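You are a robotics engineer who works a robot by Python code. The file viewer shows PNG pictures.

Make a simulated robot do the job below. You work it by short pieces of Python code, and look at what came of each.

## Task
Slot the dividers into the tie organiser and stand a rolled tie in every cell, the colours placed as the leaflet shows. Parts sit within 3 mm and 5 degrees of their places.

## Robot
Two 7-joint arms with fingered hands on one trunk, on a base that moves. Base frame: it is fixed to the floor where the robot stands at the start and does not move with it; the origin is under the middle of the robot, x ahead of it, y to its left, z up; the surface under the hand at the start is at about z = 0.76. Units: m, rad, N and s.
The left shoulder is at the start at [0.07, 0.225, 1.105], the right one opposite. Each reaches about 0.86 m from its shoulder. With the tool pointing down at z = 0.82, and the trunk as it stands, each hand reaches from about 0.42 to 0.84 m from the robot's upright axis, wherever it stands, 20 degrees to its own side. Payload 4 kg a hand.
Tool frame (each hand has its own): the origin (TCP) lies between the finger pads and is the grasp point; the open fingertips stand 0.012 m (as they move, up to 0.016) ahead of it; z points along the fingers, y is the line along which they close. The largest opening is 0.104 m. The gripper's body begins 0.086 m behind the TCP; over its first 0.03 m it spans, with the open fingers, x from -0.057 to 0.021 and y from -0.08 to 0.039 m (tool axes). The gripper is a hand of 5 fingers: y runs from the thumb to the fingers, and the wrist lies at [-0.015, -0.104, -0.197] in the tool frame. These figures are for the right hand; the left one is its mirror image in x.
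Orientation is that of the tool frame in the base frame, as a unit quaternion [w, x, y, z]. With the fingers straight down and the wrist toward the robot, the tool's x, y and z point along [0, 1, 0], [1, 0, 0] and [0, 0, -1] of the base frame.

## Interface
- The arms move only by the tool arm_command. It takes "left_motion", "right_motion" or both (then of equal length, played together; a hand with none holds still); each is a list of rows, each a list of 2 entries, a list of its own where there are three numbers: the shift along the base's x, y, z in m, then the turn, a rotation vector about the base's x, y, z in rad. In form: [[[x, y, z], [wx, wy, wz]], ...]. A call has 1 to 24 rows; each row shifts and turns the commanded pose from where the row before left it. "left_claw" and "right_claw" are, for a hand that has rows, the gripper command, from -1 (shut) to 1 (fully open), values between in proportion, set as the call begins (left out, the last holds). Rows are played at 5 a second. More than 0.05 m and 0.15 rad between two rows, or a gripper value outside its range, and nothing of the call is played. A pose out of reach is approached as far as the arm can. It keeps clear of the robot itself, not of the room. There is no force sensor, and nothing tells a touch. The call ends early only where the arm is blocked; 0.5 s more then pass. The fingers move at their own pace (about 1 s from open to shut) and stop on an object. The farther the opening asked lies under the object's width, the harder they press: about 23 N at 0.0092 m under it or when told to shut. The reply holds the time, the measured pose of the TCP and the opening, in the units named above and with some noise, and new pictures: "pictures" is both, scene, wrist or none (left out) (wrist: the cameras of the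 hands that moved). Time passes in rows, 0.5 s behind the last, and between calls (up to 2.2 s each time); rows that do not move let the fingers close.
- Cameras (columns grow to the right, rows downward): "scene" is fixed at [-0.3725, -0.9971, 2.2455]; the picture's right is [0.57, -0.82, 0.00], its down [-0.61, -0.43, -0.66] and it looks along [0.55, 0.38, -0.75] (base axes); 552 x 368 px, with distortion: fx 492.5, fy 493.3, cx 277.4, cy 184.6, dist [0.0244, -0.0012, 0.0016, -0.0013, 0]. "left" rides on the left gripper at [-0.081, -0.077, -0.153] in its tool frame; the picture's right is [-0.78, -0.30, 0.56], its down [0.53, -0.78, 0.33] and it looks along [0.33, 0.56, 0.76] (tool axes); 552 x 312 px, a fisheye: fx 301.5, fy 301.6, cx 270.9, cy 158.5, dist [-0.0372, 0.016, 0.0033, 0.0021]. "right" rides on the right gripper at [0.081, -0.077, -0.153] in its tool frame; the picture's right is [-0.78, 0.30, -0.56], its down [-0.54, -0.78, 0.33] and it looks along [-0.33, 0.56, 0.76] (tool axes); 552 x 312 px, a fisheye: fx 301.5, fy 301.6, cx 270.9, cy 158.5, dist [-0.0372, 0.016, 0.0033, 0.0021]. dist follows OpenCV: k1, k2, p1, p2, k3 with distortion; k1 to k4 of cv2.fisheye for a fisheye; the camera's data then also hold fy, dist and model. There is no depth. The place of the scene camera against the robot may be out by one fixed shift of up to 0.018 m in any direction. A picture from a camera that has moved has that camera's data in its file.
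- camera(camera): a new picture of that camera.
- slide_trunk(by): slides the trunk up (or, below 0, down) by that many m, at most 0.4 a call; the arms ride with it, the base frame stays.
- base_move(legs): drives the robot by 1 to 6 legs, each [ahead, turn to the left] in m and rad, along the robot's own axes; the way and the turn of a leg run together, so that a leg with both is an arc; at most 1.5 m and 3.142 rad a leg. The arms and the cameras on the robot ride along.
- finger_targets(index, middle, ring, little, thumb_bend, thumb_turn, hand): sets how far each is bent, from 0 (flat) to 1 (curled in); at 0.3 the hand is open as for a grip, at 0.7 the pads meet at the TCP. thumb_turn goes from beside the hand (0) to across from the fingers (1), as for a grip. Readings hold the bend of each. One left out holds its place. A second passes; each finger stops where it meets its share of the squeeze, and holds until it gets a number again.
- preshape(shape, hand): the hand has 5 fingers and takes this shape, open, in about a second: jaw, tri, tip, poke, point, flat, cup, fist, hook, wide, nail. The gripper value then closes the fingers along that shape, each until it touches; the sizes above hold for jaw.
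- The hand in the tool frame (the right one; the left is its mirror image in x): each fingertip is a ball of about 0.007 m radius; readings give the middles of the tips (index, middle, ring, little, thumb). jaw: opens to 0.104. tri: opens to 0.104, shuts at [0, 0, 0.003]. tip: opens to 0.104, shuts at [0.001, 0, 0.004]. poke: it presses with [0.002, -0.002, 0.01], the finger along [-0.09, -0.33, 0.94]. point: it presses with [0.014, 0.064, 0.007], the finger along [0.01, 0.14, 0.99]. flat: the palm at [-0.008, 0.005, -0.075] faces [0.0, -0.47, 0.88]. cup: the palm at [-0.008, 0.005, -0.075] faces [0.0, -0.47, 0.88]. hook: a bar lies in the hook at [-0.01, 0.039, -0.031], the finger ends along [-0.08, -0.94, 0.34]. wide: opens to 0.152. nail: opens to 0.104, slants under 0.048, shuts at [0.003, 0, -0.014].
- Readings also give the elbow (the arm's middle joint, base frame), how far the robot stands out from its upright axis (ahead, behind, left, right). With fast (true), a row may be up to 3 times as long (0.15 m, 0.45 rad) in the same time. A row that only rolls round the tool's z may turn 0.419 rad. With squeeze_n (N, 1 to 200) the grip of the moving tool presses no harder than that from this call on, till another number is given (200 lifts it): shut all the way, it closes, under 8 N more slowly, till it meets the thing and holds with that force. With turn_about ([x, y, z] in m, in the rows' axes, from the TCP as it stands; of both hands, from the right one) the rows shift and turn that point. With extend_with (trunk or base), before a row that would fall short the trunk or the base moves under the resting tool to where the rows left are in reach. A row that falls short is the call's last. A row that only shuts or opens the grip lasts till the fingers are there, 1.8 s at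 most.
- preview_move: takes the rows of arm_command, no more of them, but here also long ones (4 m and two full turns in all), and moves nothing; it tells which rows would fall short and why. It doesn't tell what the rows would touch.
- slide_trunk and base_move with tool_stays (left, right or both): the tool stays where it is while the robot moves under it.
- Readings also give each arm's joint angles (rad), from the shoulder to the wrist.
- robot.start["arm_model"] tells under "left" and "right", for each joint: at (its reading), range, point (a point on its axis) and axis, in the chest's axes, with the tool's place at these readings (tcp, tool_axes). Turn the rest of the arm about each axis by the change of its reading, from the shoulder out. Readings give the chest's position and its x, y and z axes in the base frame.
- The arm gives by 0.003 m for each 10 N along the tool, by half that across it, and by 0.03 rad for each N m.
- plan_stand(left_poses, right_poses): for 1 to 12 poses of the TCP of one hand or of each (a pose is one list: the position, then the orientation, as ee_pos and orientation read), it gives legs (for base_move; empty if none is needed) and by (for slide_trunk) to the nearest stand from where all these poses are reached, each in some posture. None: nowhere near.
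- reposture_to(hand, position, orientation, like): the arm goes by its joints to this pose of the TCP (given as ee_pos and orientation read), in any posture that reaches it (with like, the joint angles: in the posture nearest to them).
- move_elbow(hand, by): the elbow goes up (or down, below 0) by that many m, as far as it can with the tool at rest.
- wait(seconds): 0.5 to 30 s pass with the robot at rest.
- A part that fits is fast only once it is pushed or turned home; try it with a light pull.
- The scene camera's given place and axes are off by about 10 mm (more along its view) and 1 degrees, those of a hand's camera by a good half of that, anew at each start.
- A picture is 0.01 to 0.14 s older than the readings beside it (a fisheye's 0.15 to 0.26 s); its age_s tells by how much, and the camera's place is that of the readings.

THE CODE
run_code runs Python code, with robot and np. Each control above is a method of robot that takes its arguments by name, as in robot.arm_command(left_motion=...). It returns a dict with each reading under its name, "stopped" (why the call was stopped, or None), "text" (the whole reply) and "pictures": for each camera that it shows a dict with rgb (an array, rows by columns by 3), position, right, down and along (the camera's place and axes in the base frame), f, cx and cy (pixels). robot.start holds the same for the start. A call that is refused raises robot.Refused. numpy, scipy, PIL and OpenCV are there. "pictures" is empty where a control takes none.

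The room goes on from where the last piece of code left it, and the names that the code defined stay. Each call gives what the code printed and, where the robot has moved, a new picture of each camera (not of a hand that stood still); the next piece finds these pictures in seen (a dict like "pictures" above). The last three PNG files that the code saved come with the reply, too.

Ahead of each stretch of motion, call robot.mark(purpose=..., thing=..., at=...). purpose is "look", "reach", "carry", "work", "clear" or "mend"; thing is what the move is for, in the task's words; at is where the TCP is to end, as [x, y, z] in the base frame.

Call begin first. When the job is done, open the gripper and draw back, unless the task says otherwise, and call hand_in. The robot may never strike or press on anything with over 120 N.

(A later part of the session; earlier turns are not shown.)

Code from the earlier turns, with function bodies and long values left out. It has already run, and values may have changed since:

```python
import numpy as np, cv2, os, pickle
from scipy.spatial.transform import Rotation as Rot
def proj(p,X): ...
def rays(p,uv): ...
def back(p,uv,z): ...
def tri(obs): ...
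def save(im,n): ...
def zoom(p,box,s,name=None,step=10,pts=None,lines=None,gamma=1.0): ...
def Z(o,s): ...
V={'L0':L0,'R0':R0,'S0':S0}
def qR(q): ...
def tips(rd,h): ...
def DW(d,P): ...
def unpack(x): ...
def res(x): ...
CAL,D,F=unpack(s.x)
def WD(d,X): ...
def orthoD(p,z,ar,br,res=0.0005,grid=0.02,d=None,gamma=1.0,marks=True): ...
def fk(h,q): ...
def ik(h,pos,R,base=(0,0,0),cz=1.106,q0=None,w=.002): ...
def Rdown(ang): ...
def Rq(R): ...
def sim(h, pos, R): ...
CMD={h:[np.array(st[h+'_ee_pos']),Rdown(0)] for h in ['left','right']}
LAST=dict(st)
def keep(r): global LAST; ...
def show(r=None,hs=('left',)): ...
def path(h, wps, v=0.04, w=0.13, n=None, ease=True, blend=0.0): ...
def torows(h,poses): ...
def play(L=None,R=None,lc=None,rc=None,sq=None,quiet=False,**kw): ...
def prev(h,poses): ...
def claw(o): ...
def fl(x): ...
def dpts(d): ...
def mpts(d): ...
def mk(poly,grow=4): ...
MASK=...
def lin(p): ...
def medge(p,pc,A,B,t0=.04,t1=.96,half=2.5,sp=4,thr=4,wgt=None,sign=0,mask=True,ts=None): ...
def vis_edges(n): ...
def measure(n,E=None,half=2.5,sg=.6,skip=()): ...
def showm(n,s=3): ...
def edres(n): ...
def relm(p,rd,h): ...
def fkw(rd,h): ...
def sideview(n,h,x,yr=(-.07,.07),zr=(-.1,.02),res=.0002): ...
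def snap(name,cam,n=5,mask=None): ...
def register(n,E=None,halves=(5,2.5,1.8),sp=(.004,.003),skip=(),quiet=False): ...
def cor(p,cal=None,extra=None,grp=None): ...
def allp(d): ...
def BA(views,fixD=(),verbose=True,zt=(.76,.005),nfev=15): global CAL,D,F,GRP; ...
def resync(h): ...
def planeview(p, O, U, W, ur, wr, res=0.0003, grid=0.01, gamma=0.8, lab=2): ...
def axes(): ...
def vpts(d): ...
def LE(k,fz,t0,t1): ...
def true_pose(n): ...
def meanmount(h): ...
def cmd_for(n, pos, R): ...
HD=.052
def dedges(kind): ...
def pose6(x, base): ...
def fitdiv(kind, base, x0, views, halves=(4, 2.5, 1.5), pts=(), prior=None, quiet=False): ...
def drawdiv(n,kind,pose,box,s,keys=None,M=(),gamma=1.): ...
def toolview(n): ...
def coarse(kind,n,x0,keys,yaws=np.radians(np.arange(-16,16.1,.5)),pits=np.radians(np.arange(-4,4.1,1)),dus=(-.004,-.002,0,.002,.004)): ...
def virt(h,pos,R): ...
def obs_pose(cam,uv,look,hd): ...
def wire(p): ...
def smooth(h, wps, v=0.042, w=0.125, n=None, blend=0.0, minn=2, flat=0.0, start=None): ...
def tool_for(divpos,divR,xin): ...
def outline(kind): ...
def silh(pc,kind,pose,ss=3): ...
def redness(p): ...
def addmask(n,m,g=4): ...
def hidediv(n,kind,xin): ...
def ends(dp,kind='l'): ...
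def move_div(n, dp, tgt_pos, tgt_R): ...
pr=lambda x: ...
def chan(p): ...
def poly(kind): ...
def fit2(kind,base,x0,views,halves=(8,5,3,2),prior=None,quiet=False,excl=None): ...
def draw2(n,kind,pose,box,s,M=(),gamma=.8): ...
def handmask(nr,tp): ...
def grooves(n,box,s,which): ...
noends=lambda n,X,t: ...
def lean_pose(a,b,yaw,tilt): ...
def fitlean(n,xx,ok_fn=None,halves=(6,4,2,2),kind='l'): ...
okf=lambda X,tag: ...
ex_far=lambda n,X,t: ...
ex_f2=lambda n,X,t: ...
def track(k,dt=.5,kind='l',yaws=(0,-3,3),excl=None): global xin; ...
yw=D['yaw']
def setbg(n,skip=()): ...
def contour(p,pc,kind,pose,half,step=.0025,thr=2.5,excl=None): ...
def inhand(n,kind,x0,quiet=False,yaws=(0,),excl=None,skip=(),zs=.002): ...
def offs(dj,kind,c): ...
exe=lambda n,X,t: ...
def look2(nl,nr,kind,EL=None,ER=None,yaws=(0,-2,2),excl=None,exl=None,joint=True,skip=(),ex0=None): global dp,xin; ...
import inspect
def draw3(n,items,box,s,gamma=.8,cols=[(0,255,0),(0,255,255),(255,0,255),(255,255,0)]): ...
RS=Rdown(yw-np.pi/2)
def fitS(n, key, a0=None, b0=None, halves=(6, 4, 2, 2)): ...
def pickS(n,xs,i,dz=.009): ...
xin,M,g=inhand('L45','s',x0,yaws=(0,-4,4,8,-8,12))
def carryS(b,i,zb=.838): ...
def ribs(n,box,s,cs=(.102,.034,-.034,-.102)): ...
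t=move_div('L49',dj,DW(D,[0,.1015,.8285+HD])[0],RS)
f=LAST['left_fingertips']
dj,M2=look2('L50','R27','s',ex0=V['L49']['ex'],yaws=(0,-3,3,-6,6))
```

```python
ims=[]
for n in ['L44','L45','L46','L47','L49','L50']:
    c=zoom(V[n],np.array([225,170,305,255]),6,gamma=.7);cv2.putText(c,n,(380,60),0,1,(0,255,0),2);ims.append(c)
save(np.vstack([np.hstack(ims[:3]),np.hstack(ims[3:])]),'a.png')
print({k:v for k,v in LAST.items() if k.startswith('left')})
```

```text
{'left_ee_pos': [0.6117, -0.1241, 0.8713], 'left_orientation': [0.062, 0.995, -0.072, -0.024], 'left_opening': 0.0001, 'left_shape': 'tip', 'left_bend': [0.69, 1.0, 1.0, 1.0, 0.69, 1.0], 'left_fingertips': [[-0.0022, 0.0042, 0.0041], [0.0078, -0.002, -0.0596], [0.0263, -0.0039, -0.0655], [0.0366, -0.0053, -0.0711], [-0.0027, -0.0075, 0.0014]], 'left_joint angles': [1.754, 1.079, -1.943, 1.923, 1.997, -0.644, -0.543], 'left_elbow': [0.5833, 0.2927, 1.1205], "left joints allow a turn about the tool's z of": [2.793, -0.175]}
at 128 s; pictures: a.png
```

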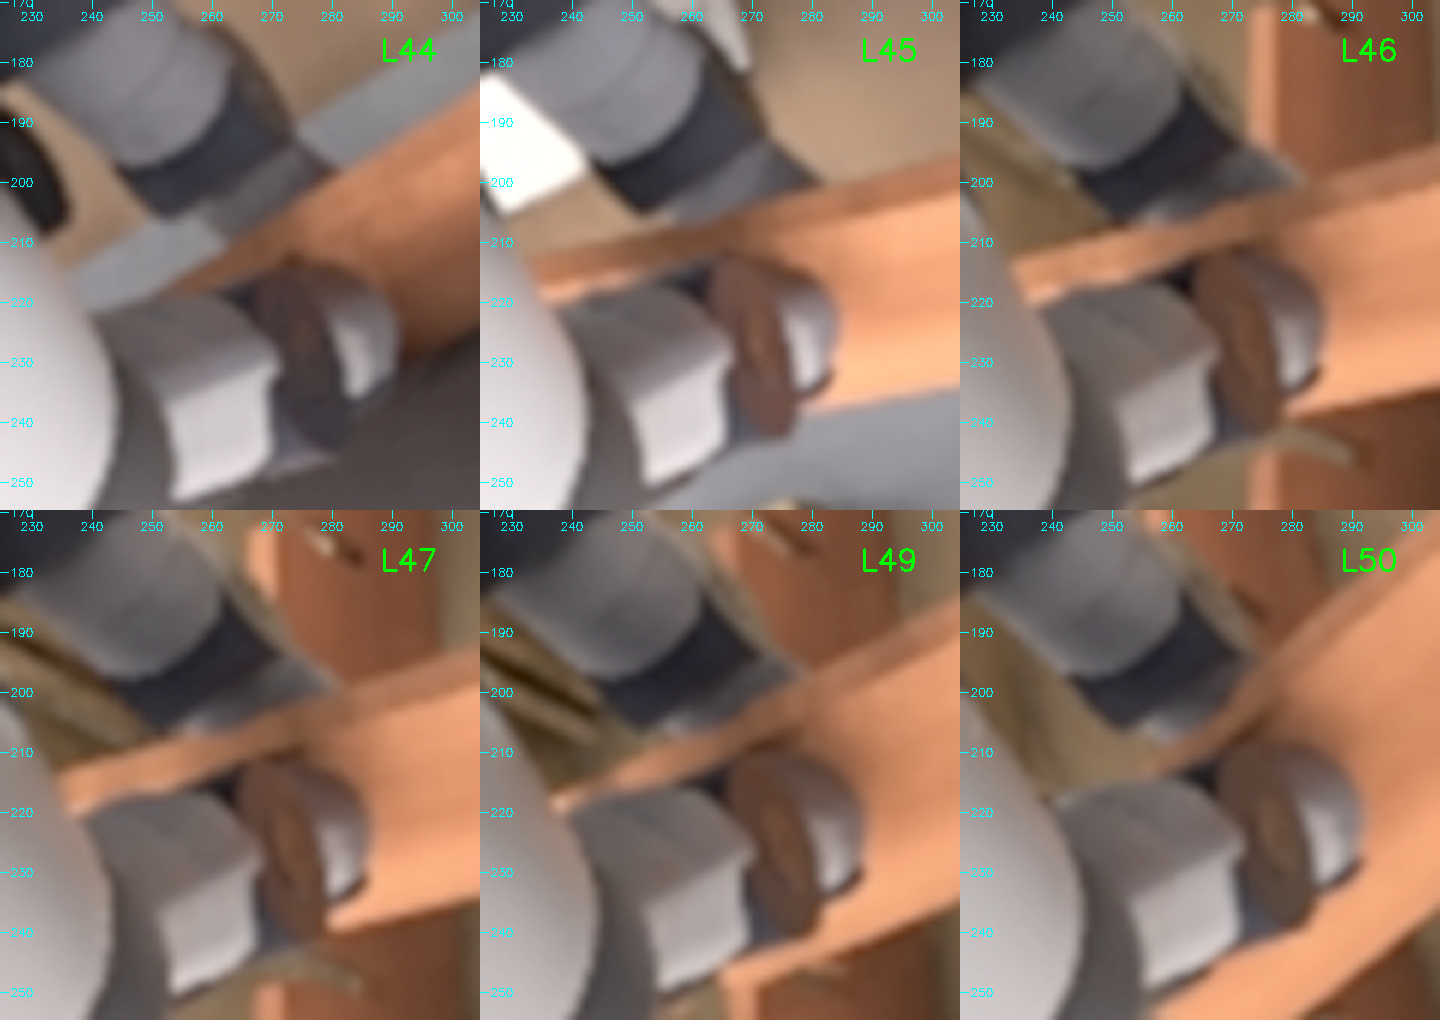

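```python
robot.mark(purpose='mend',thing='short divider 1, turned in the pinch',at=CMD['left'][0].tolist())
t=move_div('L50',dj,DW(D,[0,.1015,.8295+HD])[0],RS)
c0,R0=CMD['left'];Rh=Rot.from_matrix(np.array([R0,t[1]])).mean(weights=[.6,.4]).as_matrix()
print(WD(D,[c0,t[0]]).round(4), np.degrees(Rot.from_matrix(t[1]@R0.T).as_rotvec()).round(2))
P=smooth('left',[((c0+t[0])/2+[0,0,.005],Rh),t],n=7,blend=.4)
print(prev('left',P).split('\n')[0])
play(L=P)
f=LAST['left_fingertips'];print(f[0],f[4])
dj,M2=look2('L51','R28','s',yaws=(0,-3,3,-6,6,-10,10,15))
print(offs(dj,'s',.1015))
save(draw2('L51','s',dj,np.array([130,80,500,312]),3,M2),'a.png')
save(draw2('R28','s',dj,np.array([0,0,160,100]),7,M2),'c.png')
```

```text
[[ 0.0006  0.0989  0.8723]
 [-0.0012  0.0993  0.8759]] [  0.37  -1.94 -15.42]
every row is in reach
left D [-0.0001  0.0996  0.8748] err mm [ 1.1  0.  -1.1] rot mrad [5. 1. 2.] open 0.0001 q [ 1.69  1.02 -1.85  1.81  2.18 -0.83 -0.91] stopped None t 129.3
[-0.0022, 0.0042, 0.0041] [-0.0018, -0.0086, 0.003]
fit deg [ 6.49  1.57 -9.99] mm [ 0.3 -0.7 -7.5] sd [0.16 0.24 0.14 0.23 0.21 0.29] good 144
   L51t [('F', 17, -0.02), ('N', 16, -0.1), ('bot', 58, -0.01), ('bot*', 11, 0.1), ('slot+32', 3, -0.55), ('slot-32', 4, 0.06), ('top', 36, 0.0), ('top*', 2, 0.05)]
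L51 ex [-0.9  0.7  0.7 -0.5  2.1 -0.6] sd [2.6 2.6 1.4 0.3 0.1 0.8]
L51 [('FLi-FRi', 22, 0.03), ('BLi-FLi', 32, 0.24), ('BRi-FRi', 23, -0.3), ('BLo-FLo', 12, -0.27), ('BRo-FRo', 25, 0.25)]
left only: bottom N,F [[-99.3, 102.6, 829.2], [98.7, 99.8, 830.3]] top [[-99.6, 102.3, 881.2], [98.4, 99.6, 882.3]]
fit deg [ 0.03 -0.12  0.16] mm [ 0.2 -0.4 -0.7] sd [0.12 0.11 0.07 0.12 0.09 0.12] good 210
   L51 [('F', 18, 0.22), ('N', 17, 0.01), ('bot', 58, 0.13), ('bot*', 11, 0.07), ('slot+32', 2, -0.14), ('slot-32', 5, -0.28), ('top', 36, 0.2), ('top*', 2, 0.23)]
   R28 [('N', 16, 0.01), ('bot', 38, 0.82), ('bot*', 15, 0.53), ('top', 20, 0.18), ('top*', 5, 0.28)]
both: bottom N,F [[-99.2, 103.2, 830.1], [98.8, 99.9, 830.7]] top [[-99.3, 103.0, 882.1], [98.6, 99.7, 882.7]]
(array([ 0.0017, -0.0016]), np.float64(-0.00017241756353369303), array([0.8301, 0.8307]))
at 129 s; pictures: scene, left, a.png, c.png
```

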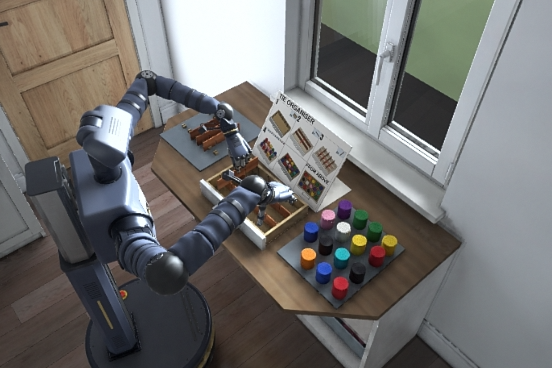

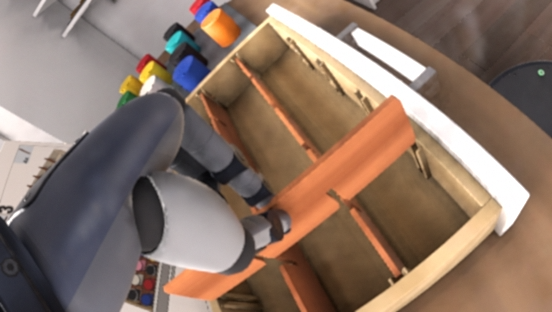

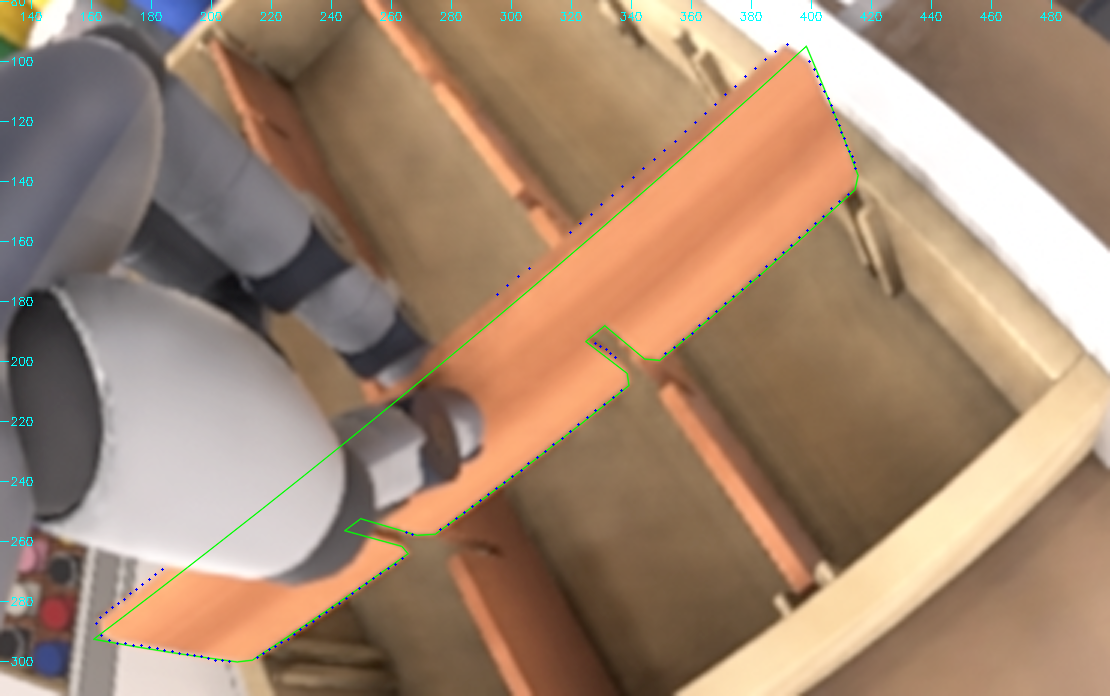

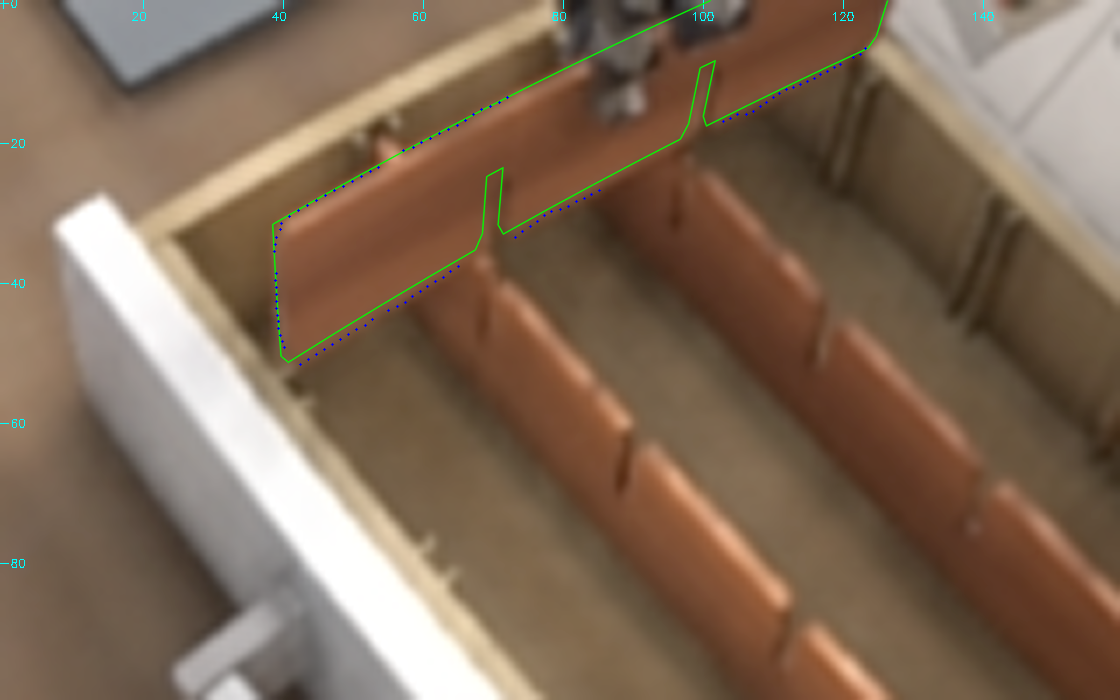

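```python
robot.mark(purpose='work',thing='short divider 1, into its grooves',at=DW(D,[0,.1015,.812])[0].tolist())
t=move_div('L51',dj,DW(D,[0,.1015,.8300+HD])[0],Rdown(yw-np.pi/2+np.radians(.4)))
P=[(t[0]-[0,0,dz],t[1]) for dz in (.001,.006,.012,.016)]
play(L=P)
dj,M2=look2('L52','R29','s',yaws=(0,-2,2,5))
print(offs(dj,'s',.1015))
save(draw2('L52','s',dj,np.array([130,80,500,312]),3,M2),'a.png')
save(zoom(V['R29'],np.array([0,0,160,100]),7,gamma=.8),'c.png')
```

```text
left D [-0.0018  0.0991  0.8586] err mm [-1.  -0.1 -0.9] rot mrad [-2.  2. -3.] open 0.0001 q [ 1.64  1.03 -1.85  1.82  2.16 -0.78 -0.92] stopped None t 130.6
fit deg [ 7.87 -0.48  1.95] mm [ 1.4  0.1 -7.1] sd [0.19 0.33 0.16 0.26 0.26 0.46] good 108
   L52t [('F', 18, -0.02), ('N', 18, -0.06), ('bot', 43, -0.0), ('bot*', 11, 0.02), ('top', 23, 0.04), ('top*', 2, 0.1)]
L52 ex [ 2.  -1.6 -4.8  0.6  1.6  1.9] sd [1.7 2.4 1.5 0.2 0.1 0.4]
L52 [('BLi-BRi', 4, -0.44), ('FLi-FRi', 19, 0.22), ('BLi-FLi', 31, 0.19), ('BRi-FRi', 24, -0.21), ('BLo-FLo', 14, -0.26), ('BRo-FRo', 26, 0.29)]
left only: bottom N,F [[-96.9, 122.0, 816.0], [96.7, 80.5, 812.9]] top [[-96.3, 120.9, 868.0], [97.3, 79.4, 864.9]]
fit deg [ 0.37  0.44 -0.02] mm [-0.2 -0.  -0.7] sd [0.14 0.14 0.06 0.11 0.1  0.16] good 204
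   L52 [('F', 17, 0.2), ('N', 17, 0.08), ('bot', 43, 0.19), ('bot*', 9, -0.01), ('slot-32', 4, 1.12), ('top', 24, 0.15), ('top*', 2, 0.34)]
   R29 [('F', 10, 0.12), ('N', 18, -0.26), ('bot', 40, 0.35), ('bot*', 14, 0.47), ('top', 18, 0.22), ('top*', 6, 0.42)]
both: bottom N,F [[-96.6, 122.3, 815.9], [97.0, 80.8, 814.4]] top [[-96.5, 121.0, 867.9], [97.1, 79.5, 866.4]]
(array([ 0.0208, -0.0207]), np.float64(0.00018944115843052417), array([0.8159, 0.8144]))
at 131 s; pictures: scene, left, a.png, c.png
```

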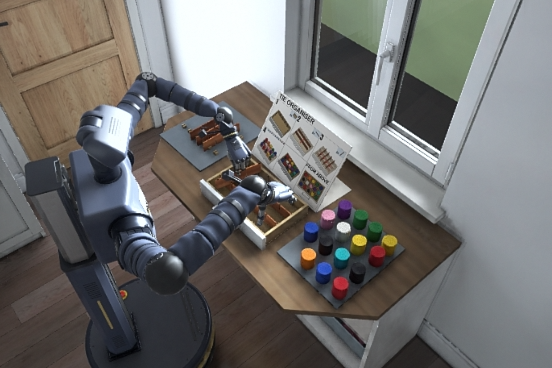

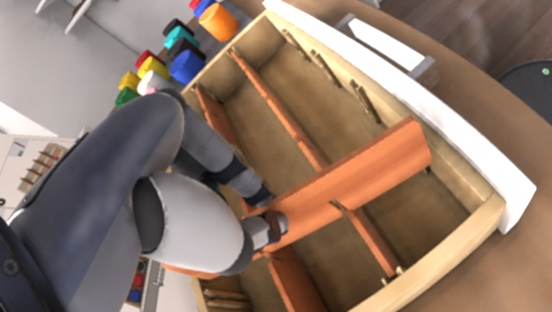

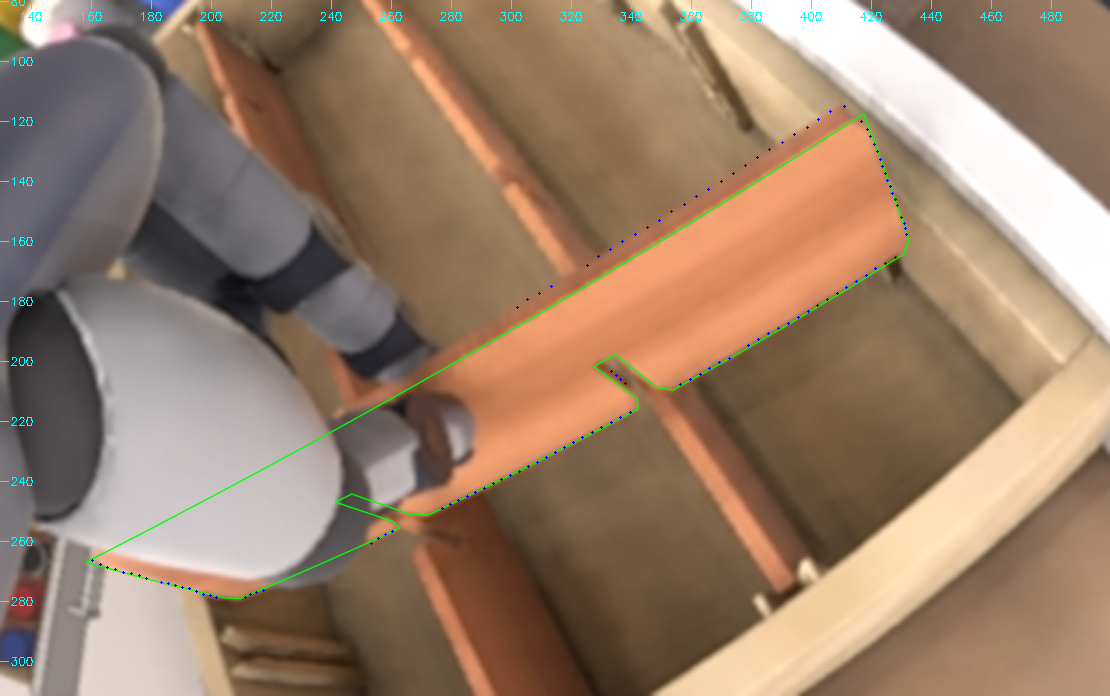

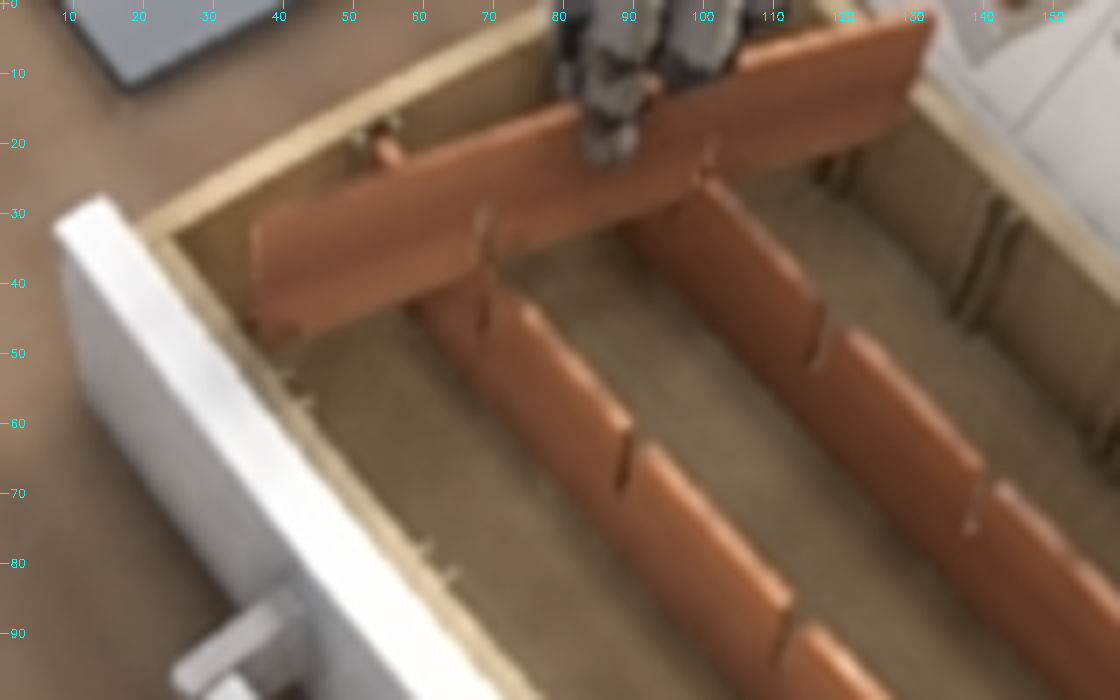

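```python
for n in V:
    if n[0]=='L' and n[-1]!='t' and 'rd' in V[n] and 'left_fingertips' in V[n]['rd']:
        rd=V[n]['rd'];f=np.array(rd['left_fingertips'])*1000
        print(n,rd.get('time',rd.get('t')),rd.get('left_shape'),rd['left_opening'],rd['left_bend'],f[0].round(1).tolist(),f[1].round(1).tolist(),f[4].round(1).tolist())
print([k for k in LAST])
```

```text
L1 None tri 0.0224 [0.62, 0.62, 0.95, 0.96, 0.62, 1.0] [-8.8, 18.3, 4.3] [9.2, 17.9, 4.6] [-0.5, -19.4, 3.3]
L2 None tri 0.0224 [0.62, 0.62, 0.95, 0.96, 0.62, 1.0] [-8.8, 18.3, 4.3] [9.2, 17.9, 4.6] [-0.5, -19.4, 3.3]
L3 None tri 0.0152 [0.64, 0.64, 0.95, 0.96, 0.64, 1.0] [-7.3, 14.6, 4.0] [7.6, 14.0, 3.8] [0.1, -15.7, 2.8]
L4 None tri 0.0096 [0.65, 0.66, 0.95, 0.96, 0.67, 1.0] [-8.4, 12.0, 4.4] [8.3, 12.9, 3.8] [0.6, -14.2, 3.4]
L5 None tri 0.0 [0.7, 0.7, 0.96, 0.97, 0.7, 1.0] [-8.7, 6.9, 3.5] [8.7, 7.0, 3.6] [0.2, -8.1, 3.7]
L6 None tri 0.0 [0.7, 0.69, 1.0, 1.0, 0.7, 1.0] [-9.0, 4.6, 3.7] [5.8, 7.9, 4.5] [2.1, -5.9, 2.6]
L7 None tri 0.0 [0.7, 0.7, 1.0, 1.0, 0.7, 1.0] [-9.4, 6.4, 4.0] [5.8, 6.1, 3.6] [-2.6, -7.2, 2.7]
Lw None tip 0.0 [0.7, 1.0, 1.0, 1.0, 0.69, 1.0] [-1.6, 5.9, 3.6] [9.1, -1.8, -58.9] [0.7, -6.7, 2.5]
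L8 None tri 0.0 [0.7, 0.69, 1.0, 1.0, 0.7, 1.0] [-8.3, 6.4, 4.0] [6.0, 8.4, 4.0] [1.9, -5.6, 2.8]
La None tri 0.0 [0.68, 0.7, 1.0, 1.0, 0.7, 1.0] [-9.8, 8.0, 4.3] [8.8, 7.5, 3.2] [0.3, -8.3, 3.4]
L9 None tri 0.0 [0.7, 0.7, 1.0, 1.0, 0.7, 1.0] [-9.8, 8.0, 4.3] [8.8, 7.5, 3.2] [0.3, -8.3, 3.4]
L10 None tri 0.0 [0.7, 0.7, 1.0, 1.0, 0.7, 1.0] [-9.8, 8.0, 4.3] [8.8, 7.5, 3.2] [0.3, -8.3, 3.4]
L11 None tri 0.0003 [0.7, 0.7, 1.0, 1.0, 0.7, 1.0] [-9.6, 6.2, 3.4] [8.8, 7.5, 3.2] [1.3, -7.9, 2.7]
L12 None fingers 0.0056 [0.65, 0.7, 1.0, 1.0, 0.7, 1.0] [-6.6, 12.0, 4.7] [10.4, 7.4, 3.5] [1.3, -7.4, 2.6]
L13 None tip 0.0168 [0.64, 0.93, 0.95, 0.96, 0.64, 1.0] [-0.8, 15.9, 3.8] [9.6, -4.8, -48.3] [-0.1, -16.5, 3.0]
L14 None tip 0.0002 [0.69, 0.94, 0.96, 0.97, 0.7, 1.0] [-1.7, 7.0, 4.6] [9.3, -3.9, -48.4] [0.4, -8.3, 2.9]
L15 None tip 0.0002 [0.68, 1.0, 1.0, 1.0, 0.7, 1.0] [-1.1, 6.1, 4.1] [9.6, -4.6, -57.4] [0.4, -8.3, 2.9]
L16 None tip 0.0002 [0.66, 1.0, 1.0, 1.0, 0.7, 1.0] [-1.2, 5.8, 5.4] [8.5, -3.4, -57.8] [-0.6, -7.9, 3.1]
L17 None tip 0.0002 [0.66, 1.0, 1.0, 1.0, 0.7, 1.0] [-1.2, 5.8, 5.4] [8.5, -3.4, -57.8] [-0.6, -7.9, 3.1]
L18 None tip 0.0002 [0.67, 1.0, 1.0, 1.0, 0.71, 1.0] [-0.4, 7.1, 5.1] [8.9, -3.0, -58.6] [-0.6, -4.3, 2.2]
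L19 None tip 0.0002 [0.67, 1.0, 1.0, 1.0, 0.71, 1.0] [-1.3, 5.9, 4.7] [8.9, -3.0, -58.6] [0.3, -6.2, 2.3]
L20 None tip 0.0002 [0.67, 1.0, 1.0, 1.0, 0.71, 1.0] [-1.3, 5.9, 4.7] [8.9, -3.0, -58.6] [0.3, -6.2, 2.3]
L21 None tip 0.0002 [0.67, 1.0, 1.0, 1.0, 0.71, 1.0] [-1.3, 5.9, 4.7] [8.9, -3.0, -58.6] [0.3, -6.2, 2.3]
L22 None tip 0.0002 [0.67, 1.0, 1.0, 1.0, 0.71, 1.0] [-1.3, 5.9, 4.7] [8.9, -3.0, -58.6] [0.3, -6.2, 2.3]
L23 None tip 0.0002 [0.68, 1.0, 1.0, 1.0, 0.71, 1.0] [-1.3, 5.9, 4.7] [8.9, -3.0, -58.6] [0.3, -6.2, 2.3]
L24 None tip 0.0002 [0.68, 1.0, 1.0, 1.0, 0.7, 1.0] [-1.3, 5.9, 4.7] [8.9, -3.0, -58.6] [0.3, -6.2, 2.3]
L25 None tip 0.0002 [0.68, 1.0, 1.0, 1.0, 0.7, 1.0] [-1.3, 5.9, 4.7] [8.9, -3.0, -58.6] [0.3, -6.2, 2.3]
L26 None tip 0.0066 [0.62, 1.0, 1.0, 1.0, 0.65, 1.0] [-1.2, 13.2, 7.0] [8.7, -4.1, -56.4] [-0.1, -13.0, 2.8]
L27 None tip 0.0265 [0.6, 0.93, 0.95, 0.96, 0.6, 1.0] [-0.4, 20.5, 3.8] [7.6, -3.2, -46.8] [0.4, -19.9, 3.8]
L28 None tip 0.0117 [0.65, 0.96, 0.97, 0.98, 0.65, 1.0] [-0.8, 11.7, 4.1] [8.0, -2.6, -51.0] [0.1, -13.7, 3.1]
L29 None tip 0.0075 [0.71, 0.96, 0.98, 0.99, 0.68, 1.0] [-2.0, 6.3, 3.0] [8.1, -4.2, -52.0] [-0.3, -6.6, 1.6]
L30 None tip 0.0053 [0.7, 1.0, 1.0, 1.0, 0.68, 1.0] [-2.3, 6.2, 3.7] [8.4, -2.7, -59.1] [-1.9, -7.5, 2.1]
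L31 None tip 0.007 [0.69, 1.0, 1.0, 1.0, 0.67, 1.0] [-2.6, 7.6, 4.4] [8.4, -2.7, -59.1] [-1.0, -9.2, 1.4]
L32 None tip 0.0113 [0.7, 1.0, 1.0, 1.0, 0.66, 1.0] [-3.2, 8.4, 2.1] [8.4, -2.7, -59.1] [-0.5, -9.9, 1.4]
L33 None tip 0.015 [0.64, 0.96, 0.98, 0.98, 0.64, 1.0] [-0.8, 13.8, 4.0] [8.2, -4.6, -52.6] [-0.1, -14.4, 2.8]
L34 None tip 0.0181 [0.63, 0.93, 0.95, 0.96, 0.63, 1.0] [0.0, 14.9, 3.7] [9.0, -4.2, -47.6] [-0.1, -16.2, 3.2]
L35 None tip 0.0001 [0.7, 1.0, 1.0, 1.0, 0.69, 1.0] [-1.6, 5.9, 3.6] [9.1, -1.8, -58.9] [2.5, -7.3, 1.6]
L36 None tip 0.0 [0.7, 1.0, 1.0, 1.0, 0.69, 1.0] [-1.6, 5.9, 3.6] [9.1, -1.8, -58.9] [-1.0, -6.5, 2.1]
L37 None tip 0.0 [0.7, 1.0, 1.0, 1.0, 0.69, 1.0] [-1.6, 5.9, 3.6] [9.1, -1.8, -58.9] [-1.0, -6.5, 2.1]
L38 None tip 0.0 [0.7, 1.0, 1.0, 1.0, 0.69, 1.0] [-1.6, 5.9, 3.6] [9.1, -1.8, -58.9] [-1.0, -6.5, 2.1]
L39 None tip 0.0 [0.7, 1.0, 1.0, 1.0, 0.69, 1.0] [-1.6, 5.9, 3.6] [9.1, -1.8, -58.9] [-1.0, -6.5, 2.1]
L40 None tip 0.0 [0.7, 1.0, 1.0, 1.0, 0.69, 1.0] [-1.6, 5.9, 3.6] [9.1, -1.8, -58.9] [-1.0, -6.5, 2.1]
L41 None tip 0.0 [0.7, 1.0, 1.0, 1.0, 0.69, 1.0] [-1.6, 5.9, 3.6] [9.1, -1.8, -58.9] [-1.0, -6.5, 2.1]
L42 None tip 0.0 [0.7, 1.0, 1.0, 1.0, 0.69, 1.0] [-1.6, 5.9, 3.6] [9.1, -1.8, -58.9] [-1.0, -6.5, 2.1]
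L43 None tip 0.0248 [0.6, 0.93, 0.95, 0.96, 0.6, 1.0] [-0.1, 19.3, 3.5] [7.9, -3.9, -48.0] [0.2, -20.3, 3.3]
L44 None tip 0.0001 [0.7, 0.95, 0.97, 0.98, 0.68, 1.0] [-2.2, 4.2, 4.1] [9.5, -4.4, -50.5] [0.0, -9.1, 2.1]
L45 None tip 0.0001 [0.7, 1.0, 1.0, 1.0, 0.69, 1.0] [-2.2, 4.2, 4.1] [7.8, -2.0, -59.6] [2.2, -8.4, 1.8]
L46 None tip 0.0001 [0.69, 1.0, 1.0, 1.0, 0.69, 1.0] [-2.2, 4.2, 4.1] [7.8, -2.0, -59.6] [0.4, -7.7, 1.8]
L47 None tip 0.0001 [0.69, 1.0, 1.0, 1.0, 0.69, 1.0] [-2.2, 4.2, 4.1] [7.8, -2.0, -59.6] [0.4, -7.7, 1.8]
L48 None tip 0.0001 [0.69, 1.0, 1.0, 1.0, 0.69, 1.0] [-2.2, 4.2, 4.1] [7.8, -2.0, -59.6] [0.4, -7.7, 1.8]
L49 None tip 0.0001 [0.69, 1.0, 1.0, 1.0, 0.69, 1.0] [-2.2, 4.2, 4.1] [7.8, -2.0, -59.6] [-2.7, -7.5, 1.4]
L50 None tip 0.0001 [0.69, 1.0, 1.0, 1.0, 0.69, 1.0] [-2.2, 4.2, 4.1] [7.8, -2.0, -59.6] [-2.7, -7.5, 1.4]
L51 None tip 0.0001 [0.69, 1.0, 1.0, 1.0, 0.68, 1.0] [-2.2, 4.2, 4.1] [7.8, -2.0, -59.6] [-1.8, -8.6, 3.0]
L52 None tip 0.0001 [0.69, 1.0, 1.0, 1.0, 0.69, 1.0] [-2.2, 4.2, 4.1] [7.8, -2.0, -59.6] [0.0, -7.8, 2.1]
['stopped', 'text', 'clock', 'left_ee_pos', 'left_orientation', 'left_opening', 'left_shape', 'left_bend', 'left_fingertips', 'left_joint angles', 'left_elbow', 'right_ee_pos', 'right_orientation', 'right_opening', 'right_shape', 'right_bend', 'right_fingertips', 'right_joint angles', 'right_elbow', "left joints allow a turn about the tool's z of", 'trunk travel left (down, up)', 'robot x, y, heading', 'stands out', 'chest position', 'chest axes', 'pictures']
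at 131 s; pictures: none, as the robot has not moved
```

```python
import io,contextlib
def quick(n='Lq',kind='s',yaws=(0,-4,4)):
    global xin
    snap(n,'left',n=1,mask='Lg');V[n]['hmask']=MASK['Lg']
    x,M,g=inhand(n,kind,xin,quiet=True,yaws=yaws);xin=x
    return x,g
for i in range(12):
    keep(robot.wait(seconds=.5))
    x,g=quick()
    print(LAST['clock'],np.degrees(x[:3]).round(1),(x[3:]*1000).round(1),g,LAST['left_fingertips'][0],LAST['left_fingertips'][4])
```

```text
131.1 [ 7.6 -0.7  1.7] [ 1.4  0.2 -6.8] 109 [-0.0022, 0.0042, 0.0041] [0.0, -0.0078, 0.0021]
131.6 [ 7.7 -0.8  1.6] [ 1.4  0.2 -7. ] 114 [-0.0022, 0.0042, 0.0041] [0.0, -0.0078, 0.0021]
132.1 [ 7.5 -1.   1.8] [ 1.6 -0.1 -7.4] 111 [-0.0022, 0.0042, 0.0041] [0.0, -0.0078, 0.0021]
132.6 [ 7.6 -0.8  1.7] [ 1.5  0.1 -7.2] 112 [-0.0022, 0.0042, 0.0041] [0.0, -0.0078, 0.0021]
133.1 [ 7.7 -0.8  1.7] [ 1.5  0.1 -7.1] 111 [-0.0022, 0.0042, 0.0041] [0.0, -0.0078, 0.0021]
133.6 [ 7.6 -0.9  1.7] [ 1.6 -0.  -7.3] 105 [-0.0022, 0.0042, 0.0041] [0.0, -0.0078, 0.0021]
134.1 [ 7.6 -0.9  1.7] [ 1.6 -0.  -7.3] 114 [-0.0022, 0.0042, 0.0041] [0.0, -0.0078, 0.0021]
134.6 [ 7.7 -0.8  1.7] [ 1.4  0.2 -7.1] 110 [-0.0022, 0.0042, 0.0041] [0.0, -0.0078, 0.0021]
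135.2 [ 7.7 -0.8  1.6] [ 1.5  0.2 -7. ] 113 [-0.0022, 0.0042, 0.0041] [0.0, -0.0078, 0.0021]
135.7 [ 7.7 -0.8  1.6] [ 1.4  0.1 -7.1] 111 [-0.0022, 0.0042, 0.0041] [0.0, -0.0078, 0.0021]
136.2 [ 7.6 -0.8  1.6] [ 1.5  0.1 -7.1] 109 [-0.0022, 0.0042, 0.0041] [0.0, -0.0078, 0.0021]
136.7 [ 7.7 -0.8  1.6] [ 1.4  0.2 -7. ] 110 [-0.0022, 0.0042, 0.0041] [0.0, -0.0078, 0.0021]
at 137 s; pictures: scene
```

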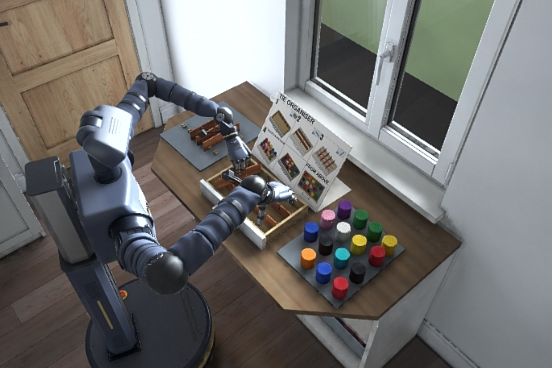

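```python
robot.mark(purpose='mend',thing='short divider 1, missed its grooves',at=(CMD['left'][0]+[0,0,.014]).tolist())
t=move_div('L52',dj,DW(D,[0,.1015,.8285+HD])[0],RS)
c0,R0=CMD['left'];Rh=Rot.from_matrix(np.array([R0,t[1]])).mean(weights=[.65,.35]).as_matrix()
print(WD(D,[c0,t[0]]).round(4), np.degrees(Rot.from_matrix(t[1]@R0.T).as_rotvec()).round(2))
P=smooth('left',[(c0+[0,0,.0135],Rh),t],n=7,w=.3,blend=.1)
play(L=P)
for i in range(6):
    x,g=quick()
    print(LAST['clock'],np.degrees(x[:3]).round(1),(x[3:]*1000).round(1),g,LAST['left_fingertips'][0],LAST['left_fingertips'][4])
    if i<5: keep(robot.wait(seconds=.5))
dj,M2=look2('L53','R30','s',yaws=(0,-2,2))
print(offs(dj,'s',.1015))
save(draw2('L53','s',dj,np.array([130,80,500,312]),3,M2),'a.png')
```

```text
[[-0.0008  0.0994  0.8595]
 [-0.0009  0.1003  0.8729]] [-1.48  0.03 12.11]
left D [-0.002   0.1007  0.8721] err mm [-1.   0.7 -0.8] rot mrad [ 2. -2.  3.] open 0.0001 q [ 1.75  1.09 -1.95  1.94  1.99 -0.63 -0.59] stopped None t 138.3
138.3 [7.6 0.7 3.8] [ 1.8 -0.4 -8.4] 118 [-0.0022, 0.0042, 0.0041] [0.0, -0.0078, 0.0021]
138.8 [7.6 0.8 3.8] [ 1.7 -0.4 -8.3] 115 [-0.0022, 0.0042, 0.0041] [0.0, -0.0078, 0.0021]
139.3 [7.6 0.8 3.8] [ 1.8 -0.3 -8.2] 116 [-0.0022, 0.0042, 0.0041] [0.0, -0.0078, 0.0021]
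139.8 [7.6 0.7 3.8] [ 1.8 -0.4 -8.4] 115 [-0.0022, 0.0042, 0.0041] [0.0, -0.0078, 0.0021]
140.3 [7.5 0.7 3.8] [ 1.9 -0.5 -8.4] 116 [-0.0022, 0.0042, 0.0041] [0.0, -0.0078, 0.0021]
140.9 [7.4 0.8 4.8] [ 1.9 -0.9 -9.4] 104 [-0.0022, 0.0042, 0.0041] [0.0, -0.0078, 0.0021]
fit deg [7.22 0.51 4.83] mm [ 2.1 -1.1 -9.6] sd [0.17 0.27 0.1  0.19 0.22 0.41] good 102
   L53t [('F', 10, -0.05), ('N', 15, 0.11), ('bot', 34, -0.04), ('bot*', 16, 0.01), ('slot-32', 5, 1.14), ('slot-37', 7, 0.48), ('top', 22, -0.01), ('top*', 3, 0.0)]
L53 ex [ 2.5 -2.3 -4.2 -0.2  0.8 -0.3] sd [1.5 2.2 1.4 0.2 0.1 0.3]
L53 [('BLi-BRi', 7, -0.25), ('FLi-FRi', 19, 0.2), ('BLi-FLi', 22, 0.25), ('BRi-FRi', 33, -0.18), ('BLo-FLo', 13, -0.4), ('BRo-FRo', 31, 0.32)]
left only: bottom N,F [[-97.2, 107.2, 828.8], [100.6, 98.2, 831.3]] top [[-97.8, 107.7, 880.8], [100.0, 98.7, 883.3]]
fit deg [ 0.69  1.03 -0.42] mm [-0.6  1.1  1.1] sd [0.12 0.13 0.05 0.09 0.09 0.15] good 196
   L53 [('F', 10, 0.0), ('N', 17, 0.04), ('bot', 33, 0.01), ('bot*', 17, 0.15), ('slot-32', 4, 1.4), ('slot-37', 7, -0.23), ('top', 21, 0.04), ('top*', 3, 0.11)]
   R30 [('F', 2, 0.12), ('N', 17, -0.23), ('bot', 39, 0.19), ('bot*', 16, 0.4), ('top', 18, 0.28), ('top*', 7, 0.27)]
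both: bottom N,F [[-96.9, 106.0, 825.9], [100.9, 98.5, 831.9]] top [[-98.5, 105.9, 877.9], [99.3, 98.3, 883.9]]
(array([ 0.0045, -0.003 ]), np.float64(0.002009593813259422), array([0.8259, 0.8319]))
at 141 s; pictures: scene, left, a.png
```

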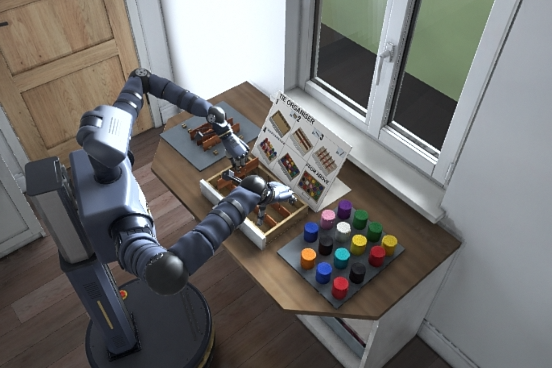

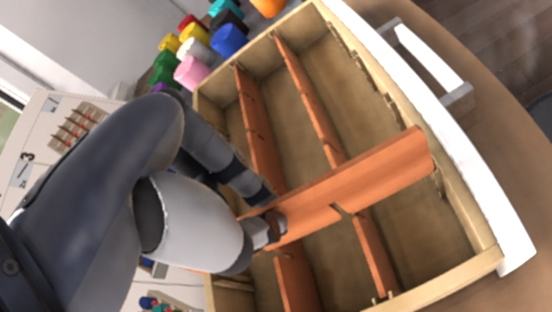

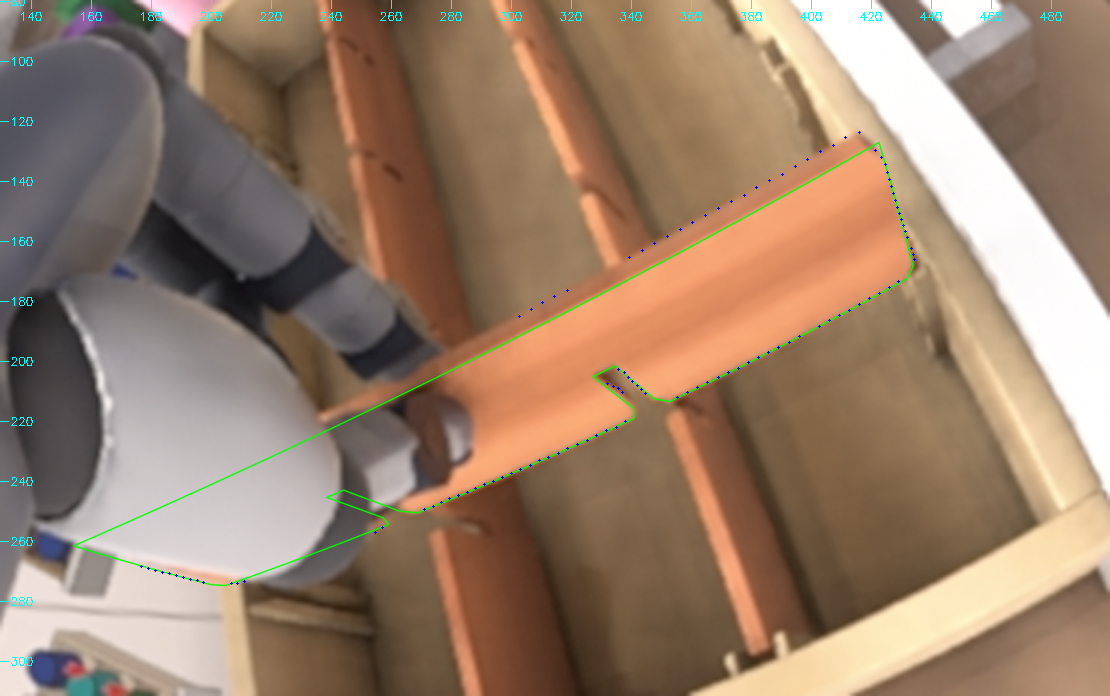

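```python
exF=lambda n,X,t:((t=='F')|(t=='slot-32')) if n[0]=='L' else np.zeros(len(t),bool)
keep(robot.wait(seconds=.5))
dj,M2=look2('L54','R31','s',yaws=(0,-1,1),excl=exF)
print(offs(dj,'s',.1015))
save(draw2('L54','s',dj,np.array([130,80,500,312]),3,M2),'a.png')
save(draw2('R31','s',dj,np.array([0,0,160,100]),7,M2),'c.png')
save(zoom(V['L54'],np.array([380,110,480,220]),8,gamma=.8),'b.png')
```

```text
fit deg [7.22 0.54 5.19] mm [ 2.1 -1.2 -9.8] sd [0.18 0.27 0.1  0.19 0.24 0.45] good 95
   L54t [('F', 6, -0.05), ('N', 15, 0.0), ('bot', 33, -0.01), ('bot*', 17, 0.09), ('slot-32', 5, 1.08), ('slot-37', 8, 0.88), ('top', 21, 0.01), ('top*', 2, -0.14)]
L54 ex [ 2.4 -2.3 -4.1 -0.2  0.8 -0.4] sd [1.5 2.2 1.5 0.2 0.2 0.3]
L54 [('BLi-BRi', 7, -0.25), ('FLi-FRi', 20, 0.2), ('BLi-FLi', 22, 0.24), ('BRi-FRi', 33, -0.19), ('BLo-FLo', 13, -0.39), ('BRo-FRo', 30, 0.32)]
left only: bottom N,F [[-97.1, 107.9, 828.8], [100.6, 97.7, 831.5]] top [[-97.8, 108.4, 880.8], [99.9, 98.2, 883.5]]
fit deg [ 0.71  0.98 -0.39] mm [-0.7  1.2  1.3] sd [0.12 0.15 0.09 0.11 0.13 0.18] good 185
   L54 [('N', 18, -0.07), ('bot', 33, 0.01), ('bot*', 17, 0.14), ('slot-37', 6, -0.18), ('top', 23, 0.13), ('top*', 3, 0.02)]
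   R31 [('F', 2, 0.36), ('N', 18, -0.09), ('bot', 36, 0.31), ('bot*', 15, 0.45), ('top', 18, 0.32), ('top*', 6, 0.24)]
both: bottom N,F [[-96.9, 106.7, 825.8], [100.8, 97.8, 831.9]] top [[-98.5, 106.5, 877.8], [99.2, 97.7, 883.9]]
(array([ 0.0052, -0.0037]), np.float64(0.0019546687800208115), array([0.8258, 0.8319]))
at 141 s; pictures: scene, a.png, c.png, b.png
```

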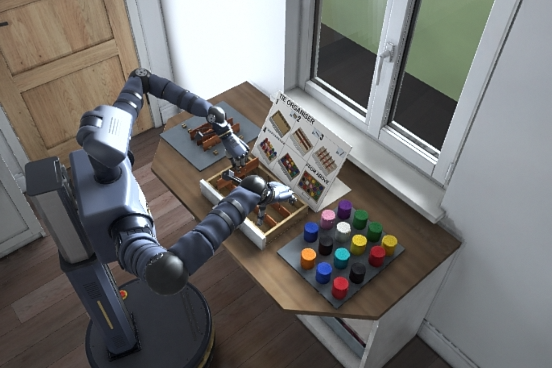

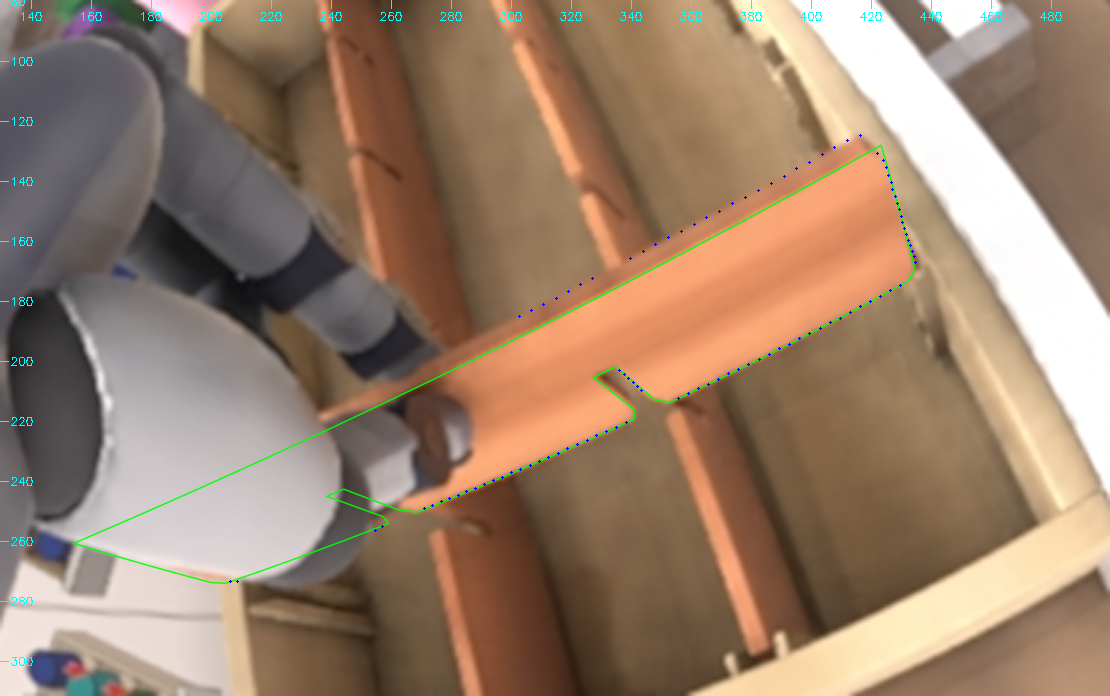

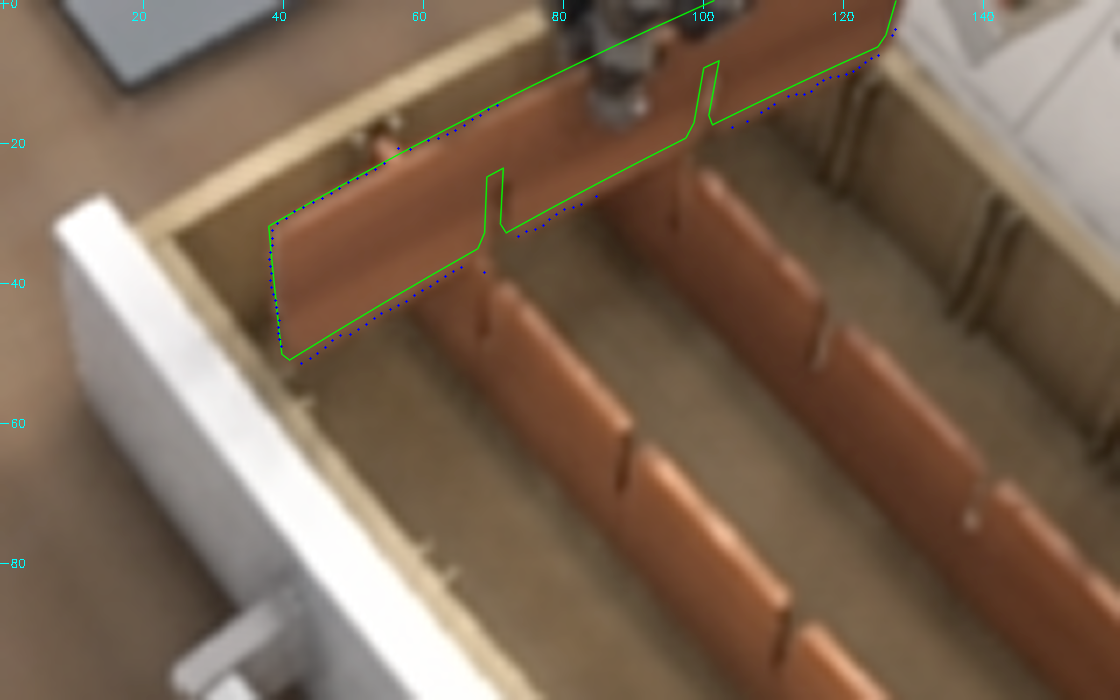

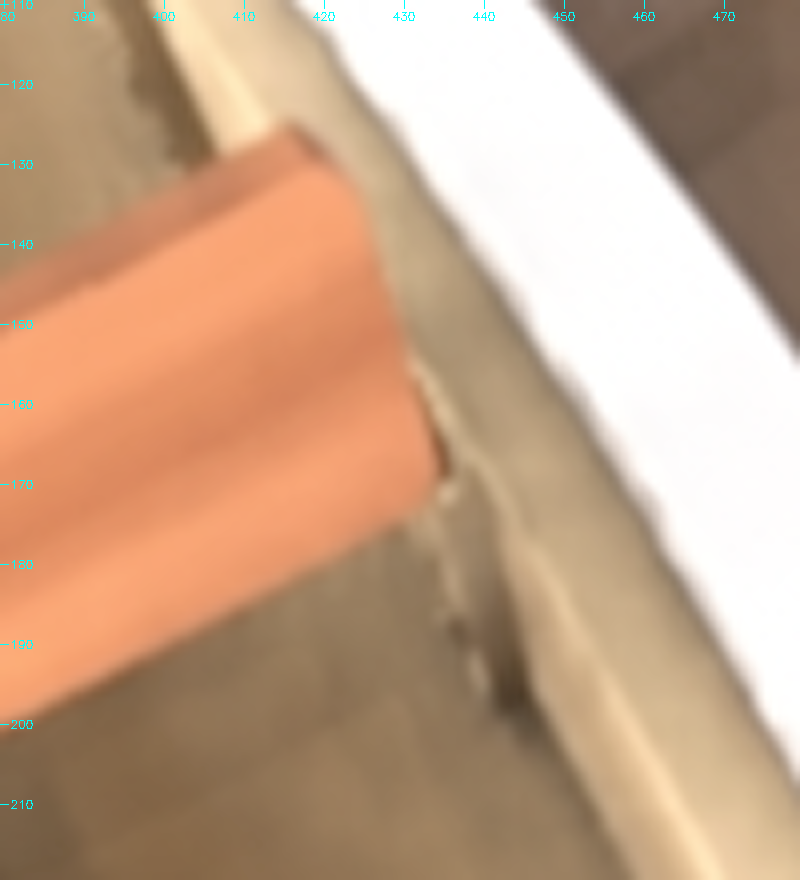

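```python
import datetime
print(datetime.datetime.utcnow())
for i in range(8):
    keep(robot.wait(seconds=.5))
    x,g=quick(yaws=(0,2,-2))
    print(LAST['clock'],np.degrees(x[:3]).round(1),(x[3:]*1000).round(1),g,LAST['left_fingertips'][0],LAST['left_fingertips'][4])
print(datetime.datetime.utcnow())
```

```text
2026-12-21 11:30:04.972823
141.9 [7.4 0.9 5.1] [ 1.9 -0.9 -9.4] 100 [-0.0022, 0.0042, 0.0041] [0.0, -0.0078, 0.0021]
142.4 [7.3 0.7 5.2] [ 2.  -1.  -9.5] 103 [-0.0022, 0.0042, 0.0041] [0.0, -0.0078, 0.0021]
142.9 [7.3 0.8 5.2] [ 2.  -1.  -9.6] 101 [-0.0022, 0.0042, 0.0041] [0.0, -0.0078, 0.0021]
143.4 [7.4 0.9 5.2] [ 1.9 -0.9 -9.4] 100 [-0.0022, 0.0042, 0.0041] [0.0, -0.0078, 0.0021]
143.9 [7.4 1.  5.1] [ 1.8 -0.9 -9.4] 105 [-0.0022, 0.0042, 0.0041] [0.0, -0.0078, 0.0021]
144.4 [7.4 0.8 5.2] [ 2.  -1.  -9.6] 103 [-0.0022, 0.0042, 0.0041] [0.0, -0.0078, 0.0021]
144.9 [7.4 0.9 5.2] [ 1.9 -1.  -9.5] 105 [-0.0022, 0.0042, 0.0041] [0.0, -0.0078, 0.0021]
145.4 [7.3 0.8 5.2] [ 2.  -1.1 -9.7] 96 [-0.0022, 0.0042, 0.0041] [0.0, -0.0078, 0.0021]
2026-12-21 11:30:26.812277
at 145 s; pictures: scene
```

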